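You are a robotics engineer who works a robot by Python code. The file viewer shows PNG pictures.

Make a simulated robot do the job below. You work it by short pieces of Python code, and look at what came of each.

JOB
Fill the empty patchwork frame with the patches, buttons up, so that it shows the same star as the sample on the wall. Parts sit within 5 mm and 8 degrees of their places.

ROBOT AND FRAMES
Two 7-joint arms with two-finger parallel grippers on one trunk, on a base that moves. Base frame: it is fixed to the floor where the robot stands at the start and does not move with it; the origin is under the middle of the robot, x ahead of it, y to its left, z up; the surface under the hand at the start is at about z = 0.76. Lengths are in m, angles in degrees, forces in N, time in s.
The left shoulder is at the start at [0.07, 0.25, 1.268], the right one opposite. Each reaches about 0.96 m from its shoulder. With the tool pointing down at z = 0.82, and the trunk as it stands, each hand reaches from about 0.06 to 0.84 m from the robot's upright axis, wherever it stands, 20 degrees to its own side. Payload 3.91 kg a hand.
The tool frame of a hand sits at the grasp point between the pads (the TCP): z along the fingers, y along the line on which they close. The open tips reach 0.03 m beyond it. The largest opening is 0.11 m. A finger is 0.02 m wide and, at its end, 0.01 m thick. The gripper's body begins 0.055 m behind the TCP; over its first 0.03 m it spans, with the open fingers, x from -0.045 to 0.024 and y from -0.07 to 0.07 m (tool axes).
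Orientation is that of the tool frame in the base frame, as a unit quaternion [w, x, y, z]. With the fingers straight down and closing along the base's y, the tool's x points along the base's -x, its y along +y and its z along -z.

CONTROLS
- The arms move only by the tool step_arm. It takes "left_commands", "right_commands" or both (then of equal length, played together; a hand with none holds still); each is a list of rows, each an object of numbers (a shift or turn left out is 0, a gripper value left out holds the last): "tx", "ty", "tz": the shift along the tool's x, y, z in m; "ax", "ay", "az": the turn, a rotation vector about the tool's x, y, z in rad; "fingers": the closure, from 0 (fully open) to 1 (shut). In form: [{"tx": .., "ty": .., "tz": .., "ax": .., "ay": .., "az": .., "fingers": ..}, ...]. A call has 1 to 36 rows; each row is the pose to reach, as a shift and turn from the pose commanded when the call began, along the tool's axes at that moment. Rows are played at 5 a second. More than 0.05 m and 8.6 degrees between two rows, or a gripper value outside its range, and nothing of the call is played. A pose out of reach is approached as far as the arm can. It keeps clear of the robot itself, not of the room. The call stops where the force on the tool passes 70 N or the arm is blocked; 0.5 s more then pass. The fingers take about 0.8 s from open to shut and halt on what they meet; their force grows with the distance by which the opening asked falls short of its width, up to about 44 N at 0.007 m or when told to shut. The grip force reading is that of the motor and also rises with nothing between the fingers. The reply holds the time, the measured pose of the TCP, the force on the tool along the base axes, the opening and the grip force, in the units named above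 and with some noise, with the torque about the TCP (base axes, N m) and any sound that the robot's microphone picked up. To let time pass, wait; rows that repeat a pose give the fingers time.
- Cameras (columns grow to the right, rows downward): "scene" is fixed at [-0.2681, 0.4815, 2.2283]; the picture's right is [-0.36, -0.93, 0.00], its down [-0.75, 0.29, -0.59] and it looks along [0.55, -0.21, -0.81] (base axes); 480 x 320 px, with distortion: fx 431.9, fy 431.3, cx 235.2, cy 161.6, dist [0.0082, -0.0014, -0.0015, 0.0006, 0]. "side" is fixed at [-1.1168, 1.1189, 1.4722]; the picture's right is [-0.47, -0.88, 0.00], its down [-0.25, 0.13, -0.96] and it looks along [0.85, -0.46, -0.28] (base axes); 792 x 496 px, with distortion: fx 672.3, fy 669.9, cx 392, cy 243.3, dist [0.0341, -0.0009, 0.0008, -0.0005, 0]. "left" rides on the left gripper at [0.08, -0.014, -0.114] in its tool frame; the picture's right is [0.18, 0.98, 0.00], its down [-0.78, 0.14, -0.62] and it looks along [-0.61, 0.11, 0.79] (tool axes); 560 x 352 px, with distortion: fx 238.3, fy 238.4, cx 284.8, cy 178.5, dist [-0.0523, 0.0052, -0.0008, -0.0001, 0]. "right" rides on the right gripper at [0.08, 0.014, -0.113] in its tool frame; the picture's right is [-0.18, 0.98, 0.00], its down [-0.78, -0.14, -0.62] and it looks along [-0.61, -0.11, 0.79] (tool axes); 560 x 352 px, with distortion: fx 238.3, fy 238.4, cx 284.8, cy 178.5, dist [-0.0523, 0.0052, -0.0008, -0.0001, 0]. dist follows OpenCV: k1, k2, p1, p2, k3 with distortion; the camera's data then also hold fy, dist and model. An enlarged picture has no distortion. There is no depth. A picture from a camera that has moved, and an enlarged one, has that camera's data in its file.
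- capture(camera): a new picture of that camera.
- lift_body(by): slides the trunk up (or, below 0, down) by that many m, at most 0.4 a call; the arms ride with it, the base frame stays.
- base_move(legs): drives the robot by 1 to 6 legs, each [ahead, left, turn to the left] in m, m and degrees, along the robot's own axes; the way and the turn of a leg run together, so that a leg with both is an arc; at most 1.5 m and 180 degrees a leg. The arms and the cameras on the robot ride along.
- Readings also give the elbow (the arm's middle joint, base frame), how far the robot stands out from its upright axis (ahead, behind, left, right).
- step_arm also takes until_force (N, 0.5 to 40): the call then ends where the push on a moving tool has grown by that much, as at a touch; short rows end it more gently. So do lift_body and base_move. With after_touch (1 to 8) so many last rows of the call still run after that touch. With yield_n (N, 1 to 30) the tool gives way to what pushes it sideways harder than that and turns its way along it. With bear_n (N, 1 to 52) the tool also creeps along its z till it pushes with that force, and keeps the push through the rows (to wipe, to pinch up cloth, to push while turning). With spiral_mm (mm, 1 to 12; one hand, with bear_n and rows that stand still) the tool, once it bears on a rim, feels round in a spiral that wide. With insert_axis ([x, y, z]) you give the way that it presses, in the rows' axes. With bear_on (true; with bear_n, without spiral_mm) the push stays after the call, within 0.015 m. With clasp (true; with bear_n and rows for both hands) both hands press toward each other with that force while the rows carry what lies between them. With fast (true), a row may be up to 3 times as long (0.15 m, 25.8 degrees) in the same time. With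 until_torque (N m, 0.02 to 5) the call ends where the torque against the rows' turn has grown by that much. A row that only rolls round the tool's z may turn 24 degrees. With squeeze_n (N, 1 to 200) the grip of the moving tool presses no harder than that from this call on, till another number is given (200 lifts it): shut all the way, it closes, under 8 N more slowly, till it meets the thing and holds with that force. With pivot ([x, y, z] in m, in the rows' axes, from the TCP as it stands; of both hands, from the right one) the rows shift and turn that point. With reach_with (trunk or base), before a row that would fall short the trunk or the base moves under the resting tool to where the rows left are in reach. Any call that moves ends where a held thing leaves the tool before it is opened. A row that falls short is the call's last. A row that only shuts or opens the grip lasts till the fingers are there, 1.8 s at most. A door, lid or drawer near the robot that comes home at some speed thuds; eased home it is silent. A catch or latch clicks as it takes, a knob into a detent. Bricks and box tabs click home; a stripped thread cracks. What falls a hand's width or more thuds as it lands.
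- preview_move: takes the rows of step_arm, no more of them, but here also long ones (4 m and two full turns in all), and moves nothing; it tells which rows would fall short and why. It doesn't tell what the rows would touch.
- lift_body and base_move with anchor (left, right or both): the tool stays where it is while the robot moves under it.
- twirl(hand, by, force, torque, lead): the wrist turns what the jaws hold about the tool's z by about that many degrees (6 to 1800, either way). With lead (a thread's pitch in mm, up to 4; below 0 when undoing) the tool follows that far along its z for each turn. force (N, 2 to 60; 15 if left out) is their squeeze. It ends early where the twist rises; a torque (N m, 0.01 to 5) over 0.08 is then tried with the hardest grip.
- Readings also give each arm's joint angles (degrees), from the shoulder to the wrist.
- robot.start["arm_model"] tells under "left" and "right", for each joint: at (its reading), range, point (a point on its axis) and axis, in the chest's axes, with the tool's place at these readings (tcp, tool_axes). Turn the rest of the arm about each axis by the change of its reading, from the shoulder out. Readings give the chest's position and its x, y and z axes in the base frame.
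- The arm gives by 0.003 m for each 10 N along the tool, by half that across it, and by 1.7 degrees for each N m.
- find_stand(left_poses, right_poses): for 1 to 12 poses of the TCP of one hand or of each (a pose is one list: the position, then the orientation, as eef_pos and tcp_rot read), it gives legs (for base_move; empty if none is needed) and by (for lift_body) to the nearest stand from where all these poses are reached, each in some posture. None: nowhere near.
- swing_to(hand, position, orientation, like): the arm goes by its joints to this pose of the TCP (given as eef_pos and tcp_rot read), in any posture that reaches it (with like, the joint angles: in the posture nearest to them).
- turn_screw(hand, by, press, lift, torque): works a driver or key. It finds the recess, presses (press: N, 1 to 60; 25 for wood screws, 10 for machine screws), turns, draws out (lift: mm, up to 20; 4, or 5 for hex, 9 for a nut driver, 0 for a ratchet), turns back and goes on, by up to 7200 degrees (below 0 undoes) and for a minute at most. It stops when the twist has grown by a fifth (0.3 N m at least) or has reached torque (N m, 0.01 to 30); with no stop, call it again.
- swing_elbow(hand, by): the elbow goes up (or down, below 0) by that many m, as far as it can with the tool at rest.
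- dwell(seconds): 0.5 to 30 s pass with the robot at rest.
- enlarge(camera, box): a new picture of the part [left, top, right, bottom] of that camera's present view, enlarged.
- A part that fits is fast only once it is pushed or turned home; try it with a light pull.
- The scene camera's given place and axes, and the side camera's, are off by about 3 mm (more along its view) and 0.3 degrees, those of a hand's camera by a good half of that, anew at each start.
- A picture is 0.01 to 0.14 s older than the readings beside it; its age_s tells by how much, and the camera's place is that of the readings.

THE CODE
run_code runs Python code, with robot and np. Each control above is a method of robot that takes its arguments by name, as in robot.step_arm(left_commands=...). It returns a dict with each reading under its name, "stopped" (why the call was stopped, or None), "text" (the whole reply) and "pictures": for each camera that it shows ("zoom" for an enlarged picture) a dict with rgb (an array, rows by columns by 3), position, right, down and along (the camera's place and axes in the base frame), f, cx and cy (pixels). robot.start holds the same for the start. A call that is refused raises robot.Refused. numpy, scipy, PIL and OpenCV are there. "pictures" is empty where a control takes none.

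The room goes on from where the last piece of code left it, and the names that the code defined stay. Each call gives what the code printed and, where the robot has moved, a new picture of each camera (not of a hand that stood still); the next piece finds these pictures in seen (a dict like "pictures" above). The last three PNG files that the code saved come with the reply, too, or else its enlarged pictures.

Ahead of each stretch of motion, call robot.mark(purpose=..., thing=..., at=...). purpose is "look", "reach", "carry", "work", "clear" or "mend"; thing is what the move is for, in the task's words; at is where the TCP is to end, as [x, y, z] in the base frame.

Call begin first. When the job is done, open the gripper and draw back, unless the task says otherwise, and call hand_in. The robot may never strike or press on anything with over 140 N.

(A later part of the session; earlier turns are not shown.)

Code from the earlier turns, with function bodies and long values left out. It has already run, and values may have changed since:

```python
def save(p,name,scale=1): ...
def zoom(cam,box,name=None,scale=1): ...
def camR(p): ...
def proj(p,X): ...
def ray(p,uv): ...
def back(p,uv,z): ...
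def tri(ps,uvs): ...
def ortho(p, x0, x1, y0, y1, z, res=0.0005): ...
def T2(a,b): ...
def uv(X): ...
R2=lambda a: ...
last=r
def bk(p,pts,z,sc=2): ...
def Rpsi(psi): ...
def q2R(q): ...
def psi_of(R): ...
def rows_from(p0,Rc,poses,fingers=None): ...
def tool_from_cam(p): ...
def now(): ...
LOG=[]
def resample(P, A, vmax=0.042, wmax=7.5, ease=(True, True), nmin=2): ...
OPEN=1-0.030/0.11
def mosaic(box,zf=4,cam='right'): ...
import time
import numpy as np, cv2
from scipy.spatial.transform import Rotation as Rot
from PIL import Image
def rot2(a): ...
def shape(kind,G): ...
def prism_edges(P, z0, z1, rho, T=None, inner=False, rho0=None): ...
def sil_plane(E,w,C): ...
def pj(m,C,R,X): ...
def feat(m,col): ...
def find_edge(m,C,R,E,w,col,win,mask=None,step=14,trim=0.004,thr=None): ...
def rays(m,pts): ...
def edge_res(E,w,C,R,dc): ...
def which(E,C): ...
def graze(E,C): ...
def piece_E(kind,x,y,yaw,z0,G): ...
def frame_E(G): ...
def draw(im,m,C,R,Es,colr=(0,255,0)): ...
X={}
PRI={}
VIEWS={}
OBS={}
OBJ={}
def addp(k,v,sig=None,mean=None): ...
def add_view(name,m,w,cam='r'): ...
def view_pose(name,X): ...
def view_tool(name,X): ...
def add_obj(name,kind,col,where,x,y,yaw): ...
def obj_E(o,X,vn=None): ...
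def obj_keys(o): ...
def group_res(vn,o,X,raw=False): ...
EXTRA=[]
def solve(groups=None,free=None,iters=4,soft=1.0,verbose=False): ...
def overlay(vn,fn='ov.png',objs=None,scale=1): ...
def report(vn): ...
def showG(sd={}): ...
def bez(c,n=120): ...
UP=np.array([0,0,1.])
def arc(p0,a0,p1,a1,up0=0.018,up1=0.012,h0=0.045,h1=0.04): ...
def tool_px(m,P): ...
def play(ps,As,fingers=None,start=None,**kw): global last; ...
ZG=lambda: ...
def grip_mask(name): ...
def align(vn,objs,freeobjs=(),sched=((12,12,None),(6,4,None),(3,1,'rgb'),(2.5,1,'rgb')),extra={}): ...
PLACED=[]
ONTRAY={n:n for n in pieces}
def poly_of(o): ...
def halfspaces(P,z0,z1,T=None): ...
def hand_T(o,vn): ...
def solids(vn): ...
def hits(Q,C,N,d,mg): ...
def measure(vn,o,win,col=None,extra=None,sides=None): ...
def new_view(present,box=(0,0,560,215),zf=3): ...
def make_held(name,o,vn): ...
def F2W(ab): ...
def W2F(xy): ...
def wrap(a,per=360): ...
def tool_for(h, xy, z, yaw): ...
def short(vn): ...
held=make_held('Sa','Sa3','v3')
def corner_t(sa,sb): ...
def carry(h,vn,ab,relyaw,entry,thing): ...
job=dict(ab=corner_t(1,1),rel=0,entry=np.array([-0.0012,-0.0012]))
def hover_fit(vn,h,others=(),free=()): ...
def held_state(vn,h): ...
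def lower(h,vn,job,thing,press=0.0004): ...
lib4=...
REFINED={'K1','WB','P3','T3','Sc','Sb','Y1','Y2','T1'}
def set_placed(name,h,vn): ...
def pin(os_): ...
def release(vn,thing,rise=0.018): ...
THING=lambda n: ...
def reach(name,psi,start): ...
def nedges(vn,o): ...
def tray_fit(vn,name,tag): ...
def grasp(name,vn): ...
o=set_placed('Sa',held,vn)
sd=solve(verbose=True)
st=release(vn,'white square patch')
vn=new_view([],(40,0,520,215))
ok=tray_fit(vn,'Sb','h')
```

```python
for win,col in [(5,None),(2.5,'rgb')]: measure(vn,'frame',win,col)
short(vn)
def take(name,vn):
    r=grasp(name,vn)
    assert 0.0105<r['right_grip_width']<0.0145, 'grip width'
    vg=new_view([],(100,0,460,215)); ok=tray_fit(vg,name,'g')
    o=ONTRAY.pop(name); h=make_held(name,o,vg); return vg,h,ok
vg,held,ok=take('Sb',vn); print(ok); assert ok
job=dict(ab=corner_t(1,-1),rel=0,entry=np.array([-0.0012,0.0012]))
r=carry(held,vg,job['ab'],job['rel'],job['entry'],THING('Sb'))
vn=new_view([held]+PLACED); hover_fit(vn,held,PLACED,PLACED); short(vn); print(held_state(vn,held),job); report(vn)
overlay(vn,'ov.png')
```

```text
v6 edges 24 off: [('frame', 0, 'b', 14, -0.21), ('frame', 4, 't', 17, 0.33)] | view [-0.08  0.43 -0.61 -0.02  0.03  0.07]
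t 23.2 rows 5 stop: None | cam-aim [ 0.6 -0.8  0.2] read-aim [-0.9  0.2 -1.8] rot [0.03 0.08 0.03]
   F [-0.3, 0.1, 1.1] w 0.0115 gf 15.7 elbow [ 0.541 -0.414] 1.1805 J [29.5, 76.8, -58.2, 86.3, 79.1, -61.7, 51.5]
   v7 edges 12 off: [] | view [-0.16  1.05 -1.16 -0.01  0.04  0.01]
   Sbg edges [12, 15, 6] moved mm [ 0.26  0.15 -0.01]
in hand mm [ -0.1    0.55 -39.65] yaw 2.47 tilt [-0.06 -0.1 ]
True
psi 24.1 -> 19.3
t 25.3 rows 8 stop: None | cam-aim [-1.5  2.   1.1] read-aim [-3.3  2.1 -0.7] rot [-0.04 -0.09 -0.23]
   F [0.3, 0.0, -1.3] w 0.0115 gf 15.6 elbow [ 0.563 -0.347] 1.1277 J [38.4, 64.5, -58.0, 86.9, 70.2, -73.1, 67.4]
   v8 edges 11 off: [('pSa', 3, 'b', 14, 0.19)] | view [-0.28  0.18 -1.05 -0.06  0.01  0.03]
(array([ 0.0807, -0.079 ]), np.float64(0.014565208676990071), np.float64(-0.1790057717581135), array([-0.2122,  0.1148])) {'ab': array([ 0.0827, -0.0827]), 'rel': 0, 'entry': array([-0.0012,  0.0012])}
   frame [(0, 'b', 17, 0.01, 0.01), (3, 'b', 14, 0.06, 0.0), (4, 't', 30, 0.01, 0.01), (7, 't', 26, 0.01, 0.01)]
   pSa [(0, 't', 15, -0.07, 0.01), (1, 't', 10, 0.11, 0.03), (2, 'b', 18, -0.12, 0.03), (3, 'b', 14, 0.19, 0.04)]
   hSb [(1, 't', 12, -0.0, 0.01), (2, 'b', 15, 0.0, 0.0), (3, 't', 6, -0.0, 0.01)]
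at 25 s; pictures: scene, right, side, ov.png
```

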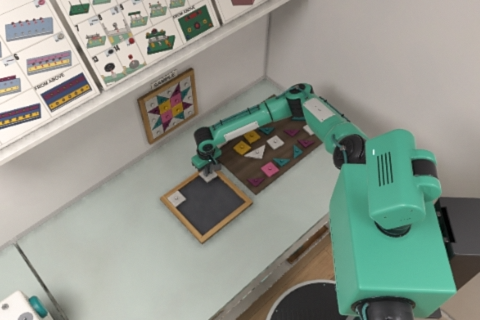

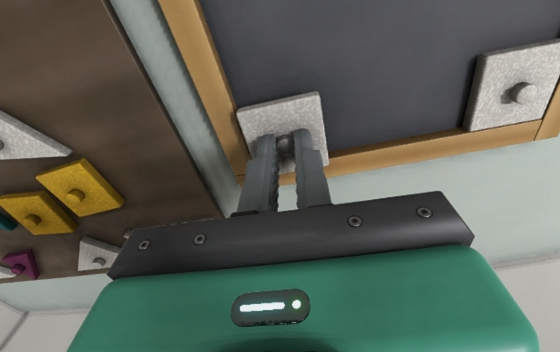

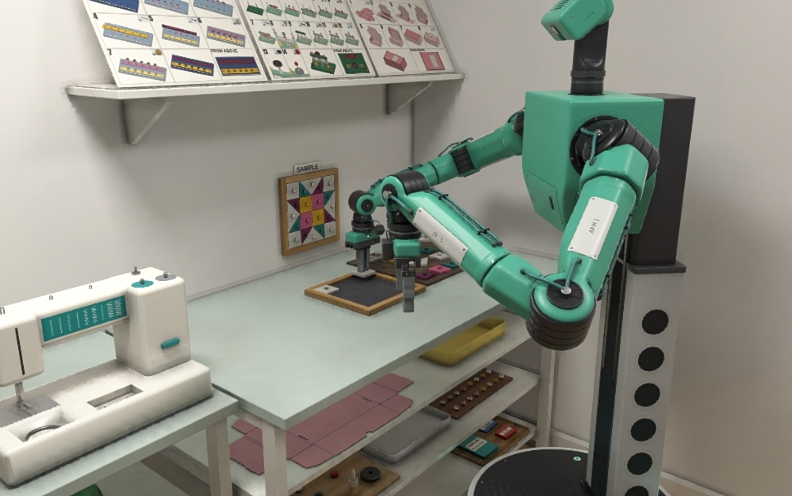

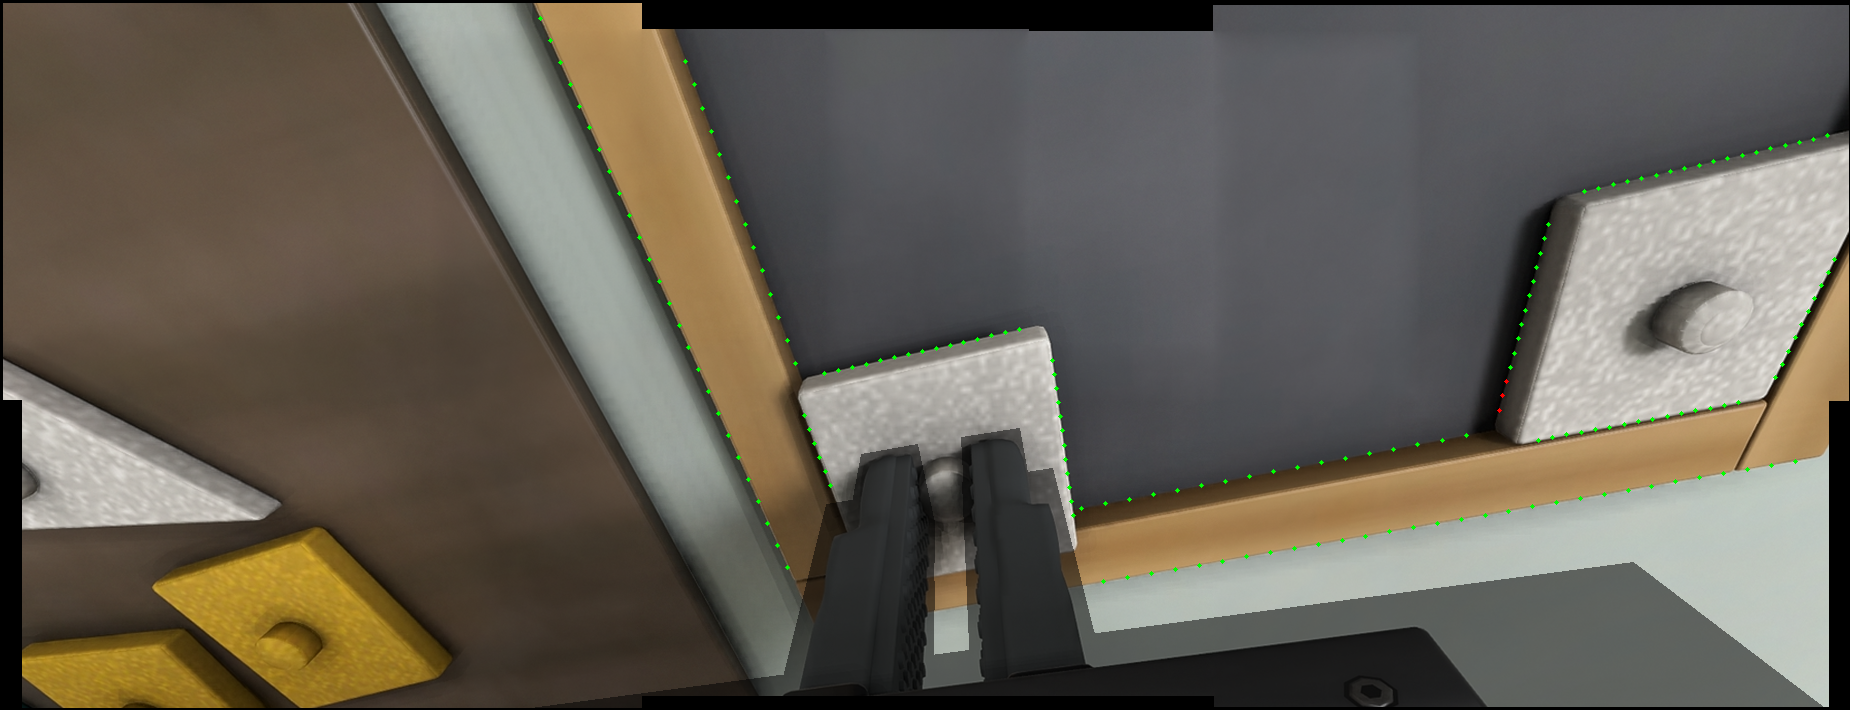

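```python
VIEWS[vn]['present']+=list(ONTRAY.values())
for o in ['WB','Y1','Y2']:
    for win,col in [(6,None),(2.5,'rgb')]: measure(vn,o,win,col)
def tie(h,o,vg):
    # at the grasp the held patch lies on the tray
    EXTRA.append((lambda: np.array([(hand_T(h,vg)[1][2]-X['ztray'])/0.00015]),['ztray',(h,3)]+[(vg,i) for i in range(6)])); PRI[h,3]=(X[h,3],0.003)
tie('hSa','Sa3','v3'); tie('hSb','Sbg','v7')
for i in range(3): PRI['pSa',i]=(X['pSa',i],0.003 if i<2 else 3)
t0=time.time(); sd=solve(verbose=True,iters=5); print(time.time()-t0); showG(sd)
for v in VIEWS:
    if v[0]=='v': short(v)
print(W2F([X['pSa',0],X['pSa',1]]),X['pSa',2]-X['fyaw'],held_state('v5','hSa'),held_state(vn,held))
zz=zoom('right',[455,85,548,143],'a.png',2)
```

```text
rms 0.16 n 2039
3.464526891708374
ztab=761.25(1.28) ztray=768.57(1.25) th=9.08(0.24) zfl=768.23(1.24) zrim=778.13(1.26) Fin=110.56(0.18) Fout=129.83(0.22) rho=1.35(0.22) rhoF=0.97(0.29) sS=54.13(0.11) sT=53.29(0.18) sB=76.21(0.19) fx=591.99(0.61) fy=285.91(0.63) fyaw=21.74(0.09)
mount [ 0.13 -0.37 -0.51  0.07  0.09  0.07] [0.56 0.86 1.   0.06 0.07 0.08]
   v1 edges 44 off: [('K1', 2, 'b', 14, -0.16), ('P4', 1, 'b', 5, 0.26), ('P4', 2, 'b', 7, 0.26)] | view [-0.59  0.84  0.5   0.08  0.08 -0.1 ]
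   v0 edges 13 off: [('frame', 0, 'b', 5, 0.34), ('frame', 5, 't', 2, 0.17), ('frame', 7, 't', 10, -0.15), ('Sa', 2, 'b', 2, -0.31), ('Sb', 0, 't', 2, 0.19), ('Sb', 2, 'b', 2, -0.77), ('P3', 2, 'b', 4, -0.23)] | view [ 0.56 -0.49  0.12 -0.   -0.05 -0.05]
   v2 edges 21 off: [] | view [ 0.74 -1.01  0.13 -0.05 -0.04  0.1 ]
   v3 edges 13 off: [] | view [-0.37 -0.09  0.61  0.02  0.02  0.01]
   v4 edges 9 off: [] | view [ 0.31 -0.19  0.03  0.01 -0.02 -0.08]
   v5 edges 9 off: [] | view [-0.09  0.24  0.3  -0.05 -0.05  0.03]
   v6 edges 24 off: [] | view [-0.14  0.12 -0.26 -0.01  0.01  0.08]
   v7 edges 12 off: [] | view [-0.24  0.75 -0.78 -0.    0.01  0.  ]
   v8 edges 20 off: [('pSa', 3, 'b', 14, 0.21)] | view [-0.16 -0.08 -0.64 -0.02  0.01  0.02]
[0.0835 0.0829] 0.13828329033422904 (array([0.0835, 0.0829]), np.float64(0.0001256272498869615), np.float64(0.27174963310665134), array([-0.057 , -0.0214])) (array([ 0.0806, -0.079 ]), np.float64(0.014730722152008768), np.float64(-0.16295777448814874), array([-0.2075,  0.0984]))
at 25 s; pictures: a.png
```

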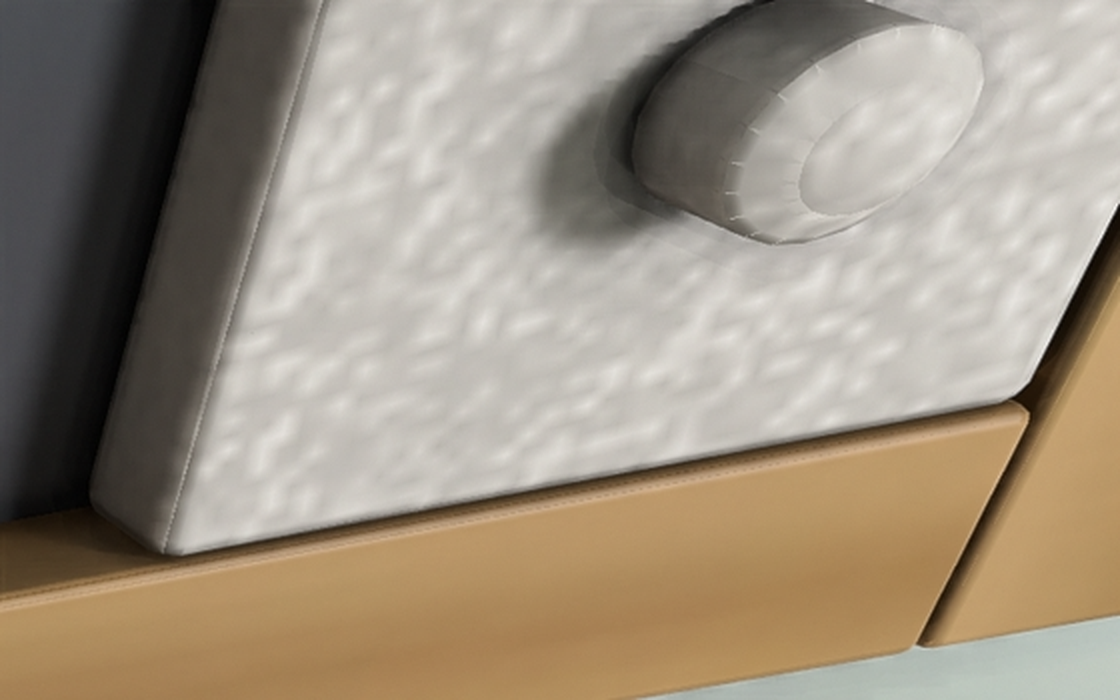

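```python
pin(PLACED)
GW=0.0005
job['ab']=corner_t(1,-1)
def put(name,h,vn,job):
    r=lower(h,vn,job,THING(name),press=0.0005)
    v2=new_view([h]+PLACED); hover_fit(v2,h,PLACED,PLACED); short(v2); s=held_state(v2,h)
    print('   placed err mm',np.round((s[0]-job['ab'])*1000,2),'z',round(s[1]*1000,2),'yaw',round(wrap(s[2]-job['rel']),2),'tilt',np.round(s[3],2),'slip',np.round([(X[h,i]-PRI[h,i][0])*(1,1,.001,1,.0573,.0573)[i]*1000 for i in range(6)],2))
    ok=r['stopped'] is None and s[1]<0.0012 and np.abs(s[0]-job['ab']).max()<0.0012
    return v2,ok
vn,ok=put('Sb',held,vn,job); print(ok); overlay(vn,'ov.png')
```

```text
t 26.6 rows 6 stop: None | cam-aim [-0.3 -0.7  0.7] read-aim [ 0.5 -0.8 -0. ] rot [-0.12 -0.2  -0.14]
   F [-1.5, 0.1, 1.2] w 0.0115 gf 16.0 elbow [ 0.562 -0.347] 1.1239 J [37.5, 63.9, -58.2, 85.1, 70.0, -71.6, 66.2]
   v9 edges 10 off: [] | view [ 0.57  0.32  0.3   0.06 -0.    0.03]
   placed err mm [ 0.5  -0.27] z 0.28 yaw -0.22 tilt [-0.28 -0.32] slip [ 0.1   0.11 -0.07 -0.56  0.31 -0.2 ]
True
at 27 s; pictures: scene, right, side, ov.png
```

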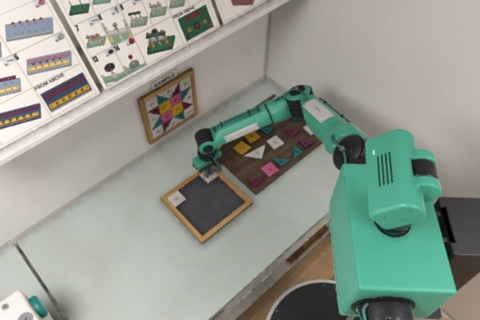

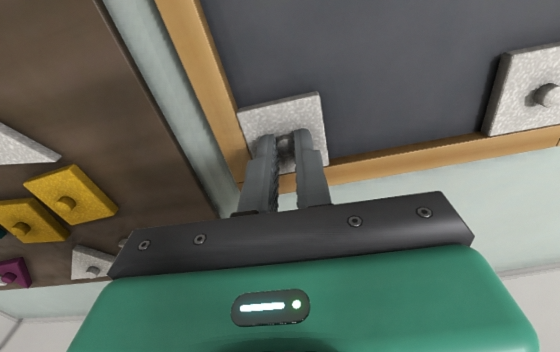

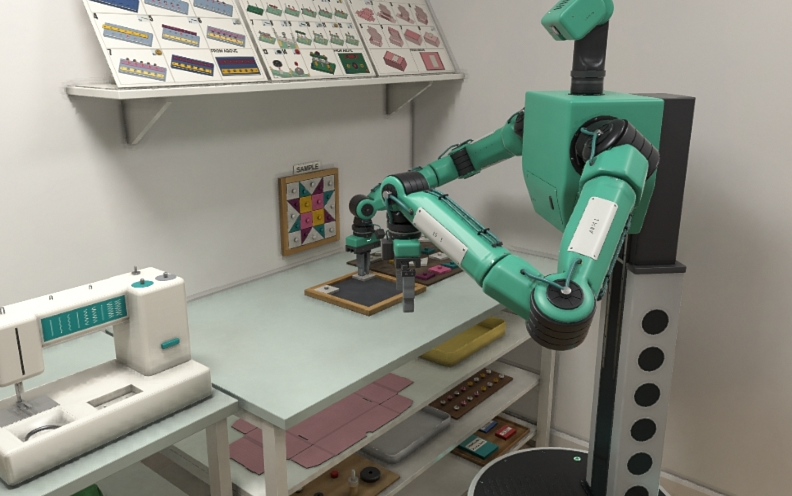

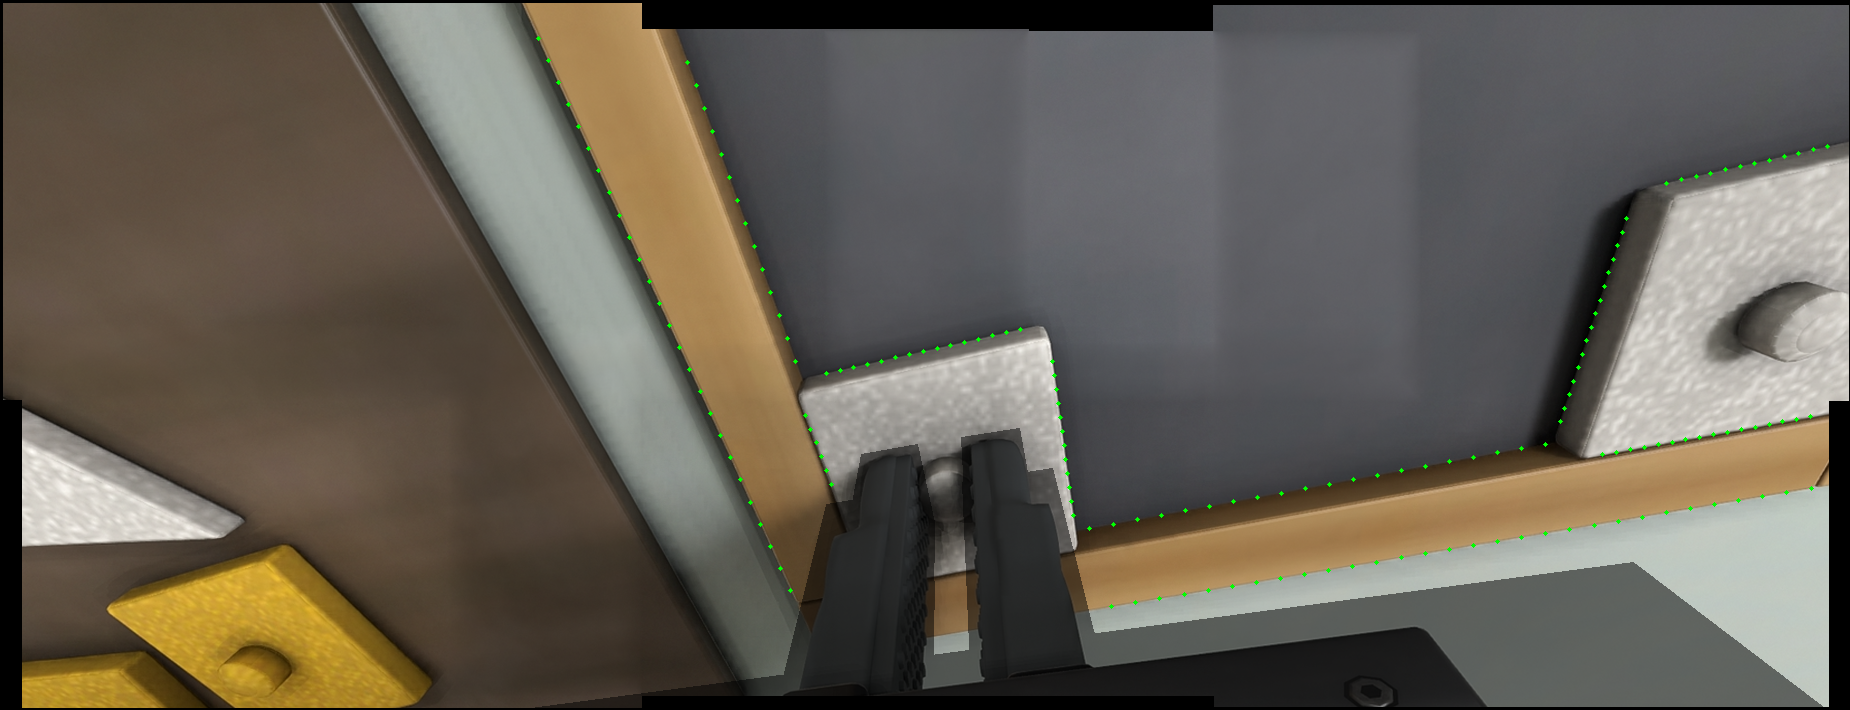

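```python
STATE=dict(name='Sb',held=held,vn=vn)
ERR=[]
def finish():
    o=set_placed(STATE['name'],STATE['held'],STATE['vn']); return release(STATE['vn'],THING(STATE['name']))
def fetch(name,psi,jobf,st):
    global job
    reach(name,psi,st)
    vn=new_view([],(40,0,520,215)); STATE.update(name=name,vn=vn,stage='hover'); ok=tray_fit(vn,name,'h')
    if not ok: overlay(vn,'ov.png',objs=[ONTRAY[name]]); raise RuntimeError('patch not where expected')
    vg,h,ok=take(name,vn); STATE.update(held=h,vn=vg,stage='gripped')
    if not ok: overlay(vg,'ov.png',objs=[h]); raise RuntimeError('grasp fit')
    bring(name,h,vg,jobf)
def bring(name,h,vg,jobf):
    global job
    job=jobf(); carry(h,vg,job['ab'],job['rel'],job['entry'],THING(name))
    assert 0.0105<last['right_grip_width']<0.0145
    look(name,h,jobf)
def look(name,h,jobf):
    global job
    vn=new_view([h]+PLACED); STATE.update(vn=vn,stage='above',jobf=jobf); before={o:[X[o,i] for i in range(3)] for o in PLACED}
    hover_fit(vn,h,PLACED,PLACED); short(vn); s=held_state(vn,h); job=jobf()
    mv={o:np.round([(X[o,i]-before[o][i])*(1000 if i<2 else 1) for i in range(3)],2).tolist() for o in PLACED if max(abs(X[o,i]-before[o][i]) for i in range(2))>0.0003}
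    pin(PLACED)
    sl=np.array([(X[h,i]-PRI[h,i][0])*(1000,1000,1,1000,57.3,57.3)[i] for i in range(6)])
    print('   above: off mm',np.round((s[0]-job['ab'])*1000,2),'z',round(s[1]*1000,2),'yaw',round(wrap(s[2]-job['rel']),2),'slip',np.round(sl,2),'held edges',nedges(vn,h),'frame',nedges(vn,'frame'),'shifted',mv)
    STATE['off']=(s[0]-job['ab'])*1000
    vo=np.array([X[vn,i] for i in range(3)])
    res=np.concatenate([np.concatenate(group_res(v,o,X,True)) for (v,o) in OBS if v==vn])
    overlay(vn,'ov.png',scale=0.6)
    if len(nedges(vn,h))<2 or len(nedges(vn,'frame'))<3 or abs(sl).max()>0.6 or abs(vo).max()>0.0025 or np.percentile(abs(res),80)>0.2: raise RuntimeError('check the view above the frame')
def down():
    v2,ok=put(STATE['name'],STATE['held'],STATE['vn'],job); STATE.update(vn=v2,stage='down'); pin(PLACED)
    s=held_state(v2,STATE['held']); ERR.append((STATE['name'],STATE['off'],(s[0]-job['ab'])*1000))
    overlay(v2,'ov.png',scale=0.6); print('seated' if ok else 'NOT seated'); return ok
def corner_job(sa,sb): return lambda: dict(ab=corner_t(sa,sb),rel=0,entry=-0.0012*np.array([sa,sb]))
st=finish(); fetch('Sc',18,corner_job(-1,1),st); down()
```

```text
t 28.0 rows 3 stop: None | cam-aim [-0.  -0.7 -0.9] read-aim [ 0.5 -0.9 -1.2] rot [ 0.05  0.09 -0.08]
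   F [-0.4, 0.0, -0.5] w 0.0299 gf 0.1 elbow [ 0.564 -0.348] 1.1301 J [38.1, 65.1, -57.5, 86.9, 70.6, -73.1, 66.7]
t 30.8 rows 12 stop: None | cam-aim [ 0.1 -1.9 -2.7] read-aim [ 1.6 -1.2 -1.8] rot [ 0.18 -0.06  0.01]
   F [-0.2, -0.4, 0.2] w 0.0299 gf 0.2 elbow [ 0.493 -0.478] 1.3279 J [19.5, 101.7, -75.7, 96.6, 99.9, -33.7, 40.6]
   v10 edges 30 off: [('P1', 2, 'b', 9, -0.21), ('P2', 2, 'b', 17, -0.11)] | view [ 0.27  0.88  1.07 -0.05 -0.02  0.04]
   Sch edges [7, 6, 13, 6] moved mm [-0.11 -0.08 -0.18]
t 33.2 rows 5 stop: None | cam-aim [ 1.  -0.7 -0.5] read-aim [ 1.1 -0.7  0.7] rot [0.07 0.24 0.07]
   F [0.5, -0.4, 0.0] w 0.0118 gf 16.8 elbow [ 0.5   -0.477] 1.309 J [18.9, 99.2, -76.0, 94.5, 99.5, -33.2, 40.5]
   v11 edges 19 off: [('Scg', 3, 't', 7, 0.18), ('P1', 0, 'b', 11, -0.21), ('T1', 0, 'b', 2, 0.34)] | view [-0.2   0.5   0.79 -0.09 -0.01 -0.07]
   Scg edges [9, 15, 7] moved mm [ 0.13 -0.8   0.21]
in hand mm [ -0.66   0.44 -41.2 ] yaw -1.82 tilt [-0.06 -0.22]
psi 18.1 -> 23.6
t 37.6 rows 17 stop: None | cam-aim [-1.4 -1.3 -0.1] read-aim [-2.2  0.5 -1.1] rot [ 0.07 -0.04  0.14]
   F [0.5, 0.3, 0.0] w 0.0118 gf 17.2 elbow [ 0.561 -0.246] 1.0594 J [41.7, 47.0, -62.6, 99.3, 57.7, -84.5, 89.4]
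   v12 edges 8 off: [] | view [ 0.5   0.24 -0.18  0.02  0.01  0.02]
   above: off mm [-0.1  -1.77] z 14.52 yaw 0.03 slip [-0.28  0.01 -0.13  0.35 -0.22  0.23] held edges [9, 15, 7] frame [36, 13, 16, 42, 17] shifted {}
t 39.1 rows 6 stop: None | cam-aim [-0.2 -0.   1.2] read-aim [-1.   0.  -0.9] rot [-0.26  0.01 -0.1 ]
   F [-0.2, 0.4, 1.1] w 0.0118 gf 16.5 elbow [ 0.559 -0.243] 1.0533 J [41.0, 46.1, -62.9, 97.5, 56.8, -83.1, 88.8]
   v13 edges 7 off: [] | view [ 0.68  0.39 -0.34  0.03 -0.01  0.09]
   placed err mm [0.85 0.08] z 0.2 yaw -0.01 tilt [-0.07  0.11] slip [-0.01 -0.09 -0.13  0.21 -0.15  0.12]
seated
at 39 s; pictures: scene, right, side, ov.png
```

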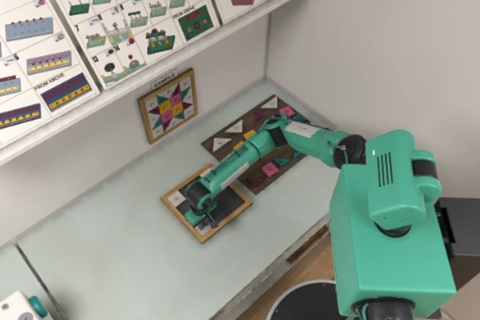

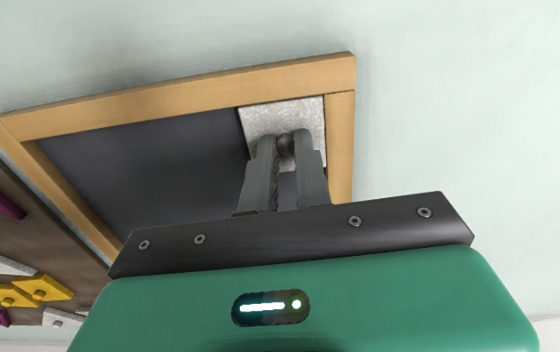

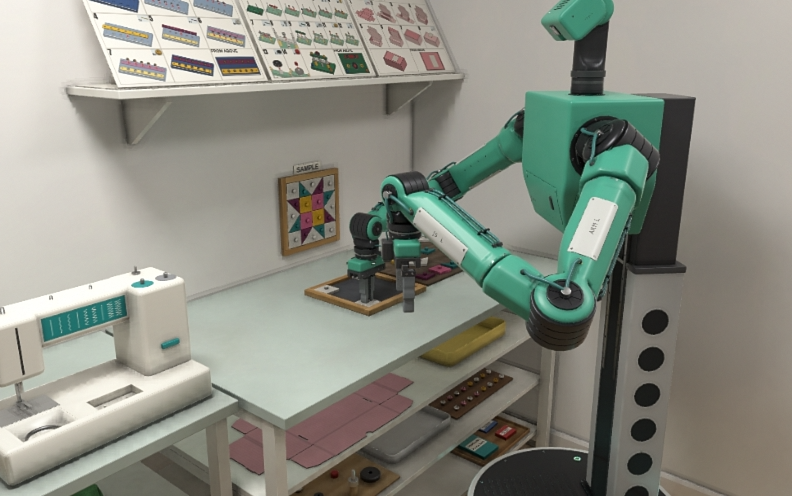

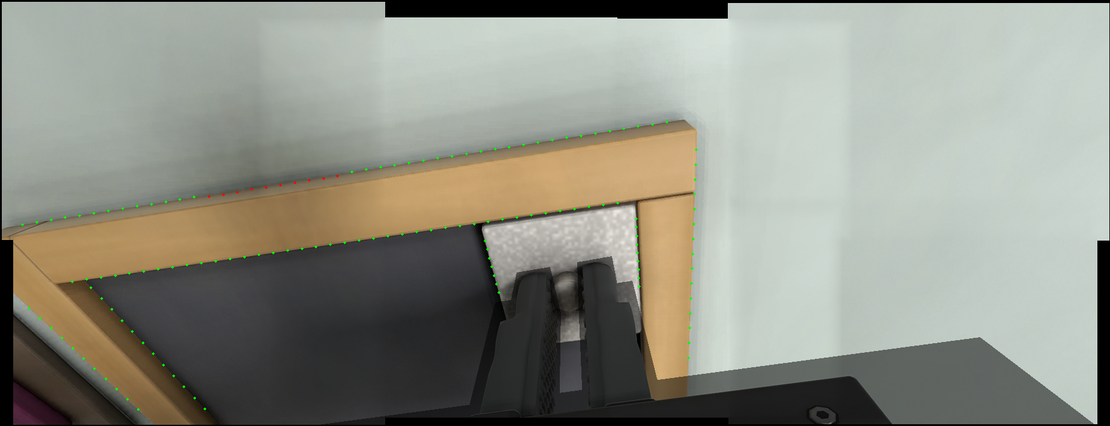

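```python
BIAS=np.array([0.00045,0.0])
def lower(h,vn,job,thing,press=0.0005):
    p0,Rc=view_tool(vn,X); ps=[];Rs=[]
    for i in range(6): PRI[h,i]=(X[h,i],(0.0002,0.0003,0.5,0.00015,np.radians(0.3),np.radians(0.3))[i])
    for z,e,b in [(0.0120,1,0.3),(0.0085,1,0.6),(0.005,0.7,0.8),(0.002,0.25,1),(0.0005,0,1),(-press,0,1)]:
        p,R=tool_for(h,F2W(job['ab']+e*job['entry']-b*BIAS),X['zfl']+z,X['fyaw']+job['rel']); ps.append(p);Rs.append(R)
    robot.mark(purpose='carry',thing=thing,at=[float(x) for x in ps[-1]])
    return play(ps,Rs,None,start=(p0,Rc),until_force=6)
print(uv([X['Sd',0],X['Sd',1]]))
st=finish(); reach('Sd',20,st)
vn=new_view([],(40,0,520,215)); STATE.update(name='Sd',vn=vn,stage='hover'); ok=tray_fit(vn,'Sd','h'); print(ok); overlay(vn,'ov.png',scale=0.6)
```

```text
[ 0.6231 -0.5398]
t 40.4 rows 3 stop: None | cam-aim [-0.5  0.  -3.1] read-aim [ 1.4  1.5 -3.1] rot [-0.03 -0.08  0.05]
   F [0.2, -0.5, 0.5] w 0.0299 gf 0.0 elbow [ 0.562 -0.245] 1.0603 J [41.8, 46.7, -62.2, 99.1, 57.7, -84.8, 89.2]
t 45.0 rows 20 stop: None | cam-aim [ 1.1 -0.9 -2.4] read-aim [ 0.5 -0.4 -2. ] rot [-0.11 -0.12 -0.05]
   F [-0.6, -1.1, -0.4] w 0.0299 gf 0.0 elbow [ 0.451 -0.507] 1.3469 J [37.0, 107.7, -108.9, 87.0, 131.8, -25.6, -3.6]
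   v14 edges 13 off: [('P1', 0, 'b', 12, 0.2), ('T4', 2, 't', 3, -0.38)] | view [-0.3   0.04  0.5   0.09 -0.01 -0.06]
   Sdh edges [7, 6, 13, 6] moved mm [0.32 0.03 0.2 ]
True
at 45 s; pictures: scene, right, side, ov.png
```

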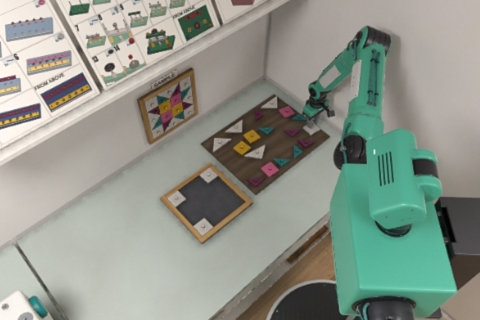

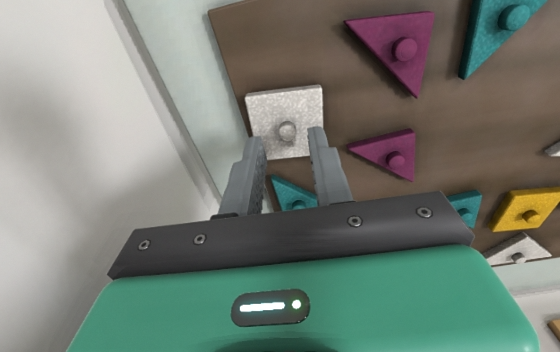

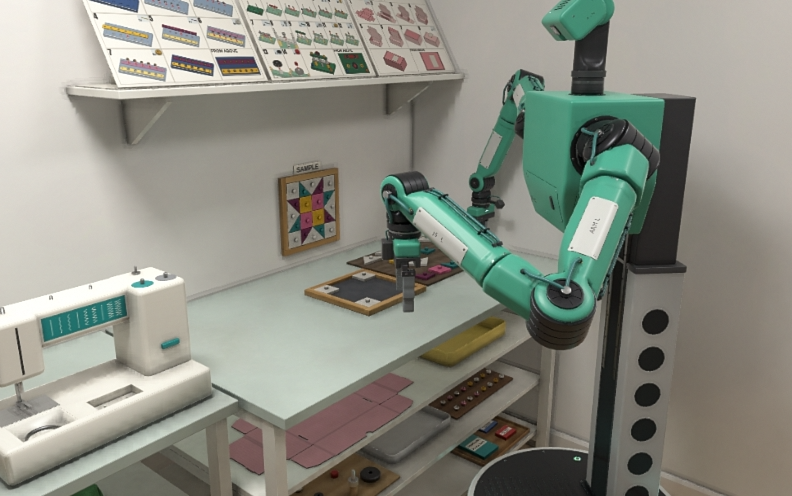

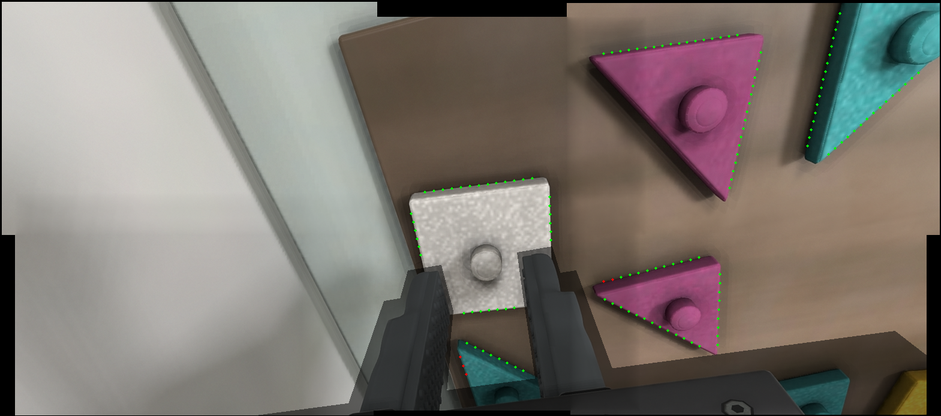

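```python
vg,h,ok=take('Sd',vn); STATE.update(held=h,vn=vg,stage='gripped'); assert ok
bring('Sd',h,vg,corner_job(-1,-1)); down()
```

```text
t 47.4 rows 5 stop: None | cam-aim [-1.9 -0.5 -1. ] read-aim [-1.8  0.3 -1.5] rot [ 0.14 -0.01  0.05]
   F [0.2, -0.3, 1.2] w 0.0118 gf 16.7 elbow [ 0.459 -0.505] 1.3288 J [38.5, 105.2, -112.0, 85.2, 134.2, -24.0, -5.4]
   v15 edges 8 off: [('P1', 0, 'b', 13, 0.3)] | view [ 0.44  0.09  0.01  0.06 -0.03 -0.05]
   Sdg edges [8, 15, 7] moved mm [-0.76 -0.07  0.01]
in hand mm [  0.62   0.53 -39.94] yaw -3.26 tilt [-0.18  0.11]
psi 19.9 -> 25.0
t 51.3 rows 17 stop: None | cam-aim [ 0.8  0.7 -0.1] read-aim [ 1.1 -0.1  0.1] rot [ 0.08 -0.   -0.31]
   F [0.5, 0.5, 0.2] w 0.0118 gf 16.1 elbow [ 0.543 -0.393] 1.1336 J [26.6, 69.5, -57.4, 113.9, 60.1, -72.6, 85.4]
   v16 edges 11 off: [('pSc', 1, 't', 13, 0.19), ('pSc', 3, 'b', 14, 0.17)] | view [-0.02 -0.82  0.45 -0.04 -0.07  0.05]
   above: off mm [1.81 0.63] z 14.97 yaw -0.33 slip [-0.19  0.   -0.08  0.08 -0.03  0.03] held edges [8, 15, 7] frame [4, 42, 7, 46, 12] shifted {'pSc': [-0.29, 0.45, 0.05]}
t 52.9 rows 6 stop: None | cam-aim [-0.5 -0.1 -0.7] read-aim [-1.4  1.6  0.5] rot [-0.21 -0.04  0.17]
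   F [1.2, 0.1, 1.7] w 0.0118 gf 16.4 elbow [ 0.541 -0.388] 1.1316 J [27.3, 68.6, -59.9, 112.7, 58.9, -71.1, 85.4]
   v17 edges 10 off: [('pSc', 1, 't', 3, 0.23), ('pSc', 3, 'b', 15, 0.16)] | view [ 0.14  1.43  1.2   0.07 -0.02 -0.01]
   placed err mm [-0.2   1.54] z -0.1 yaw -0.03 tilt [-0.16  0.  ] slip [ 0.    0.12 -0.19 -0.18  0.09 -0.14]
NOT seated
at 53 s; pictures: scene, right, side, ov.png
```

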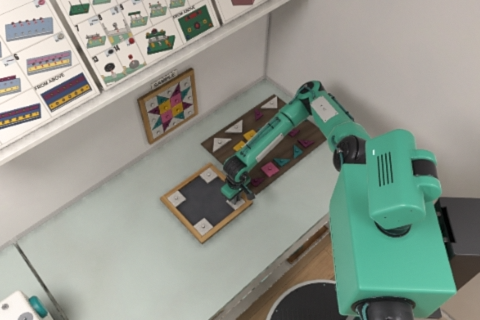

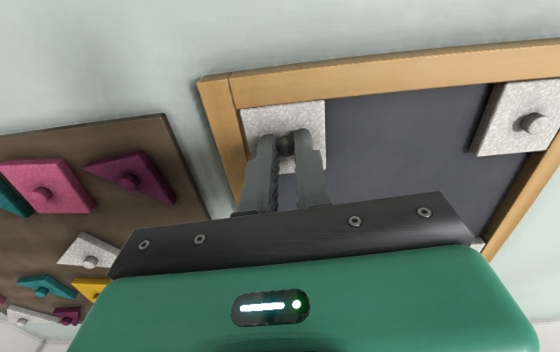

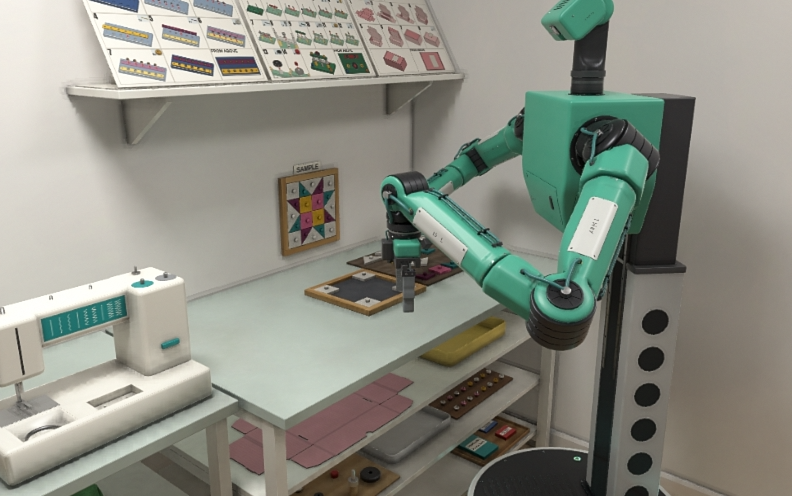

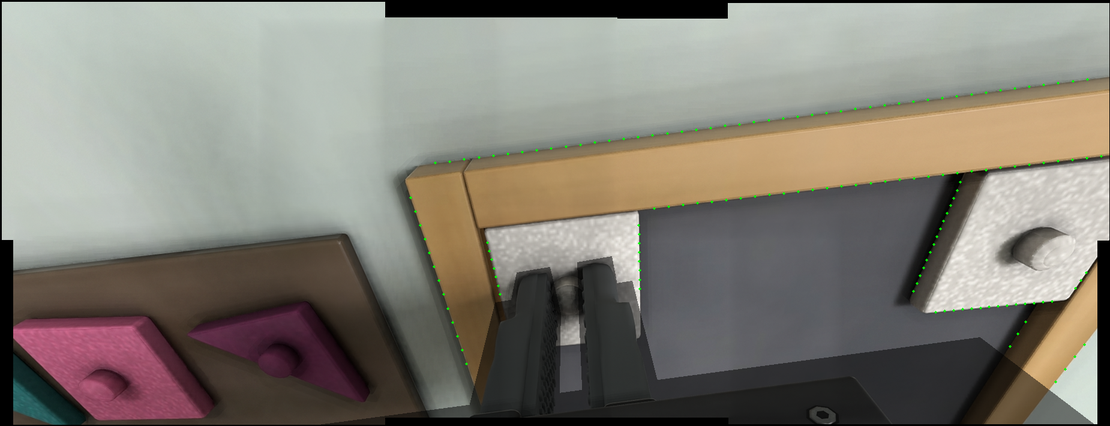

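```python
def nudge(gain=1.15,dz=0.0002):
    h=STATE['held']; vn=STATE['vn']; p0,Rc=view_tool(vn,X); s=held_state(vn,h)
    d=rot2(X['fyaw'])@(job['ab']-s[0])*gain; dy=-wrap(s[2]-job['rel'])
    R1=Rot.from_euler('z',dy,degrees=True).as_matrix()@Rc
    ps=[p0+np.r_[0.6*d,dz],p0+np.r_[d,0]]
    robot.mark(purpose='carry',thing=THING(STATE['name']),at=[float(x) for x in ps[-1]])
    r=play(ps,[R1,R1],None,start=(p0,Rc),until_force=6)
    v2=new_view([h]+PLACED); hover_fit(v2,h,PLACED,PLACED); short(v2); s=held_state(v2,h); STATE['vn']=v2; pin(PLACED)
    print('   placed err mm',np.round((s[0]-job['ab'])*1000,2),'z',round(s[1]*1000,2),'yaw',round(wrap(s[2]-job['rel']),2),'tilt',np.round(s[3],2))
    overlay(v2,'ov.png',scale=0.6); return s
nudge()
print({o:np.round(W2F([X[o,0],X[o,1]])*1000,2).tolist()+[round(X[o,2]-X['fyaw'],2)] for o in PLACED},job)
```

```text
t 53.5 rows 2 stop: None | cam-aim [-2.   1.2  0.8] read-aim [-2.3  1.3 -0.8] rot [ 0.11 -0.08 -0.09]
   F [3.6, 3.9, 2.4] w 0.0118 gf 15.9 elbow [ 0.54  -0.389] 1.1299 J [27.1, 68.8, -59.8, 112.9, 58.8, -70.8, 85.5]
   v18 edges 10 off: [('pSc', 1, 't', 3, 0.18)] | view [ 1.    0.09 -0.42 -0.07 -0.04  0.02]
   placed err mm [-0.35  1.19] z 0.26 yaw -0.04 tilt [-0.28 -0.04]
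{'pSa': [83.51, 82.83, np.float64(0.07)], 'pSb': [83.5, -83.27, np.float64(-0.22)], 'pSc': [-82.21, 83.7, np.float64(0.28)]} {'ab': array([-0.083, -0.083]), 'rel': 0, 'entry': array([0.0012, 0.0012])}
at 54 s; pictures: scene, side, ov.png
```

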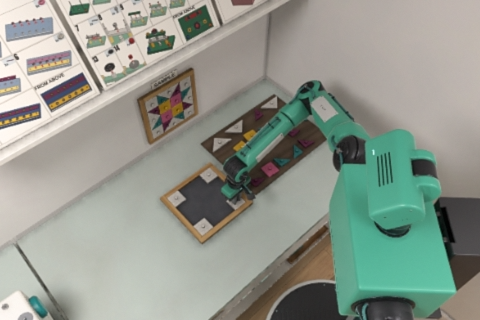

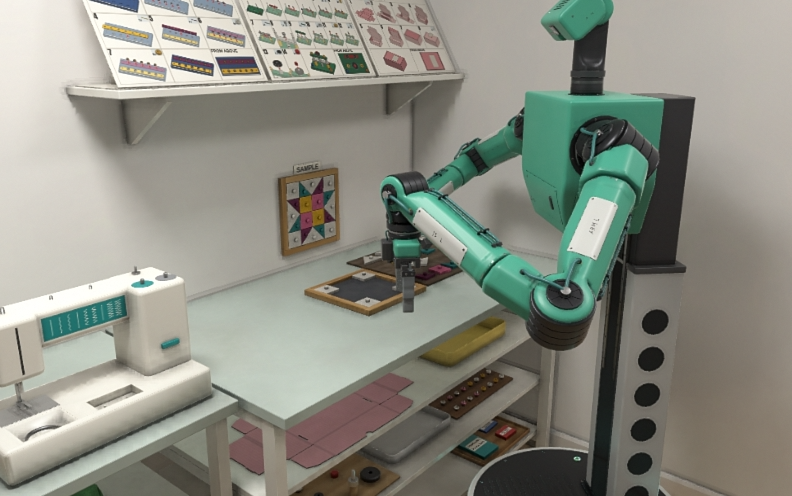

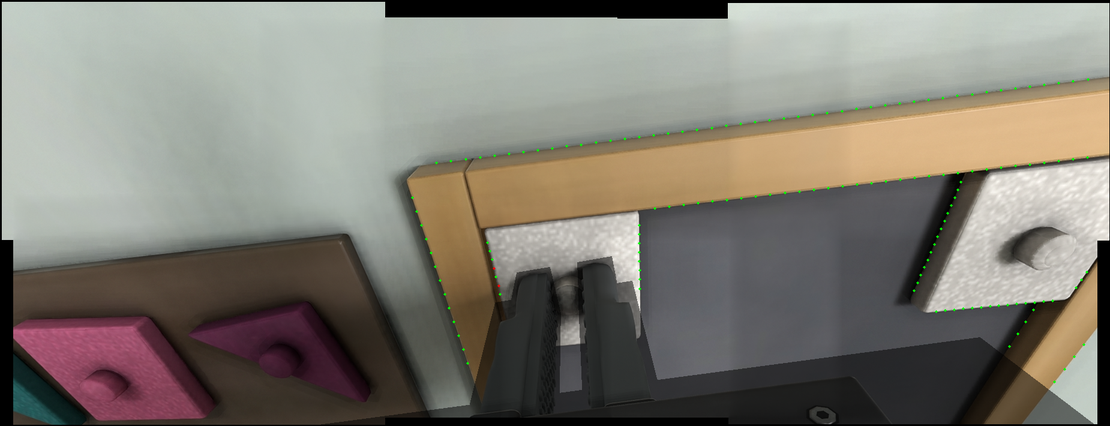

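```python
vn=STATE['vn']
zz=zoom('right',[215,92,308,150]); im=cv2.resize(zz['rgb'],None,fx=2,fy=2,interpolation=cv2.INTER_CUBIC)
z2x=dict(zz,f=zz['f']*2,cx=zz['cx']*2+.5,cy=zz['cy']*2+.5); C,R=view_pose(vn,X)
im2=im.copy(); draw(im2,z2x,C,R,obj_E('frame',X),(0,255,0)); draw(im2,z2x,C,R,obj_E(STATE['held'],X,vn),(255,0,0))
Image.fromarray(im).save('a.png'); Image.fromarray(im2).save('b.png')
for e in LOG[-3:]: print(e['aim'],e['cam'],e['read'])
for v in ['v16','v17','v18']: print(v,view_tool(v,X)[0],held_state(v,STATE['held']))
```

```text
[0.5459 0.1788 0.8227] [0.5468 0.1795 0.8225] [0.547  0.1787 0.8228]
[0.545  0.1771 0.8076] [0.5445 0.177  0.8069] [0.5436 0.1787 0.8081]
[0.5456 0.177  0.8082] [0.5435 0.1782 0.8089] [0.5433 0.1783 0.8074]
v16 [0.5469 0.1786 0.8231] (array([-0.0812, -0.0822]), np.float64(0.014781655767750479), np.float64(-0.5003486891563398), array([-0.13  ,  0.0599]))
v17 [0.5447 0.1786 0.8082] (array([-0.0832, -0.0814]), np.float64(-0.0001133405393111131), np.float64(-0.0017269392466801037), array([-0.1552, -0.0001]))
v18 [0.5446 0.1782 0.8085] (array([-0.0834, -0.0818]), np.float64(0.00025798950074762406), np.float64(-0.04390945061160778), array([-0.2798, -0.0364]))
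at 54 s; pictures: a.png, b.png
```

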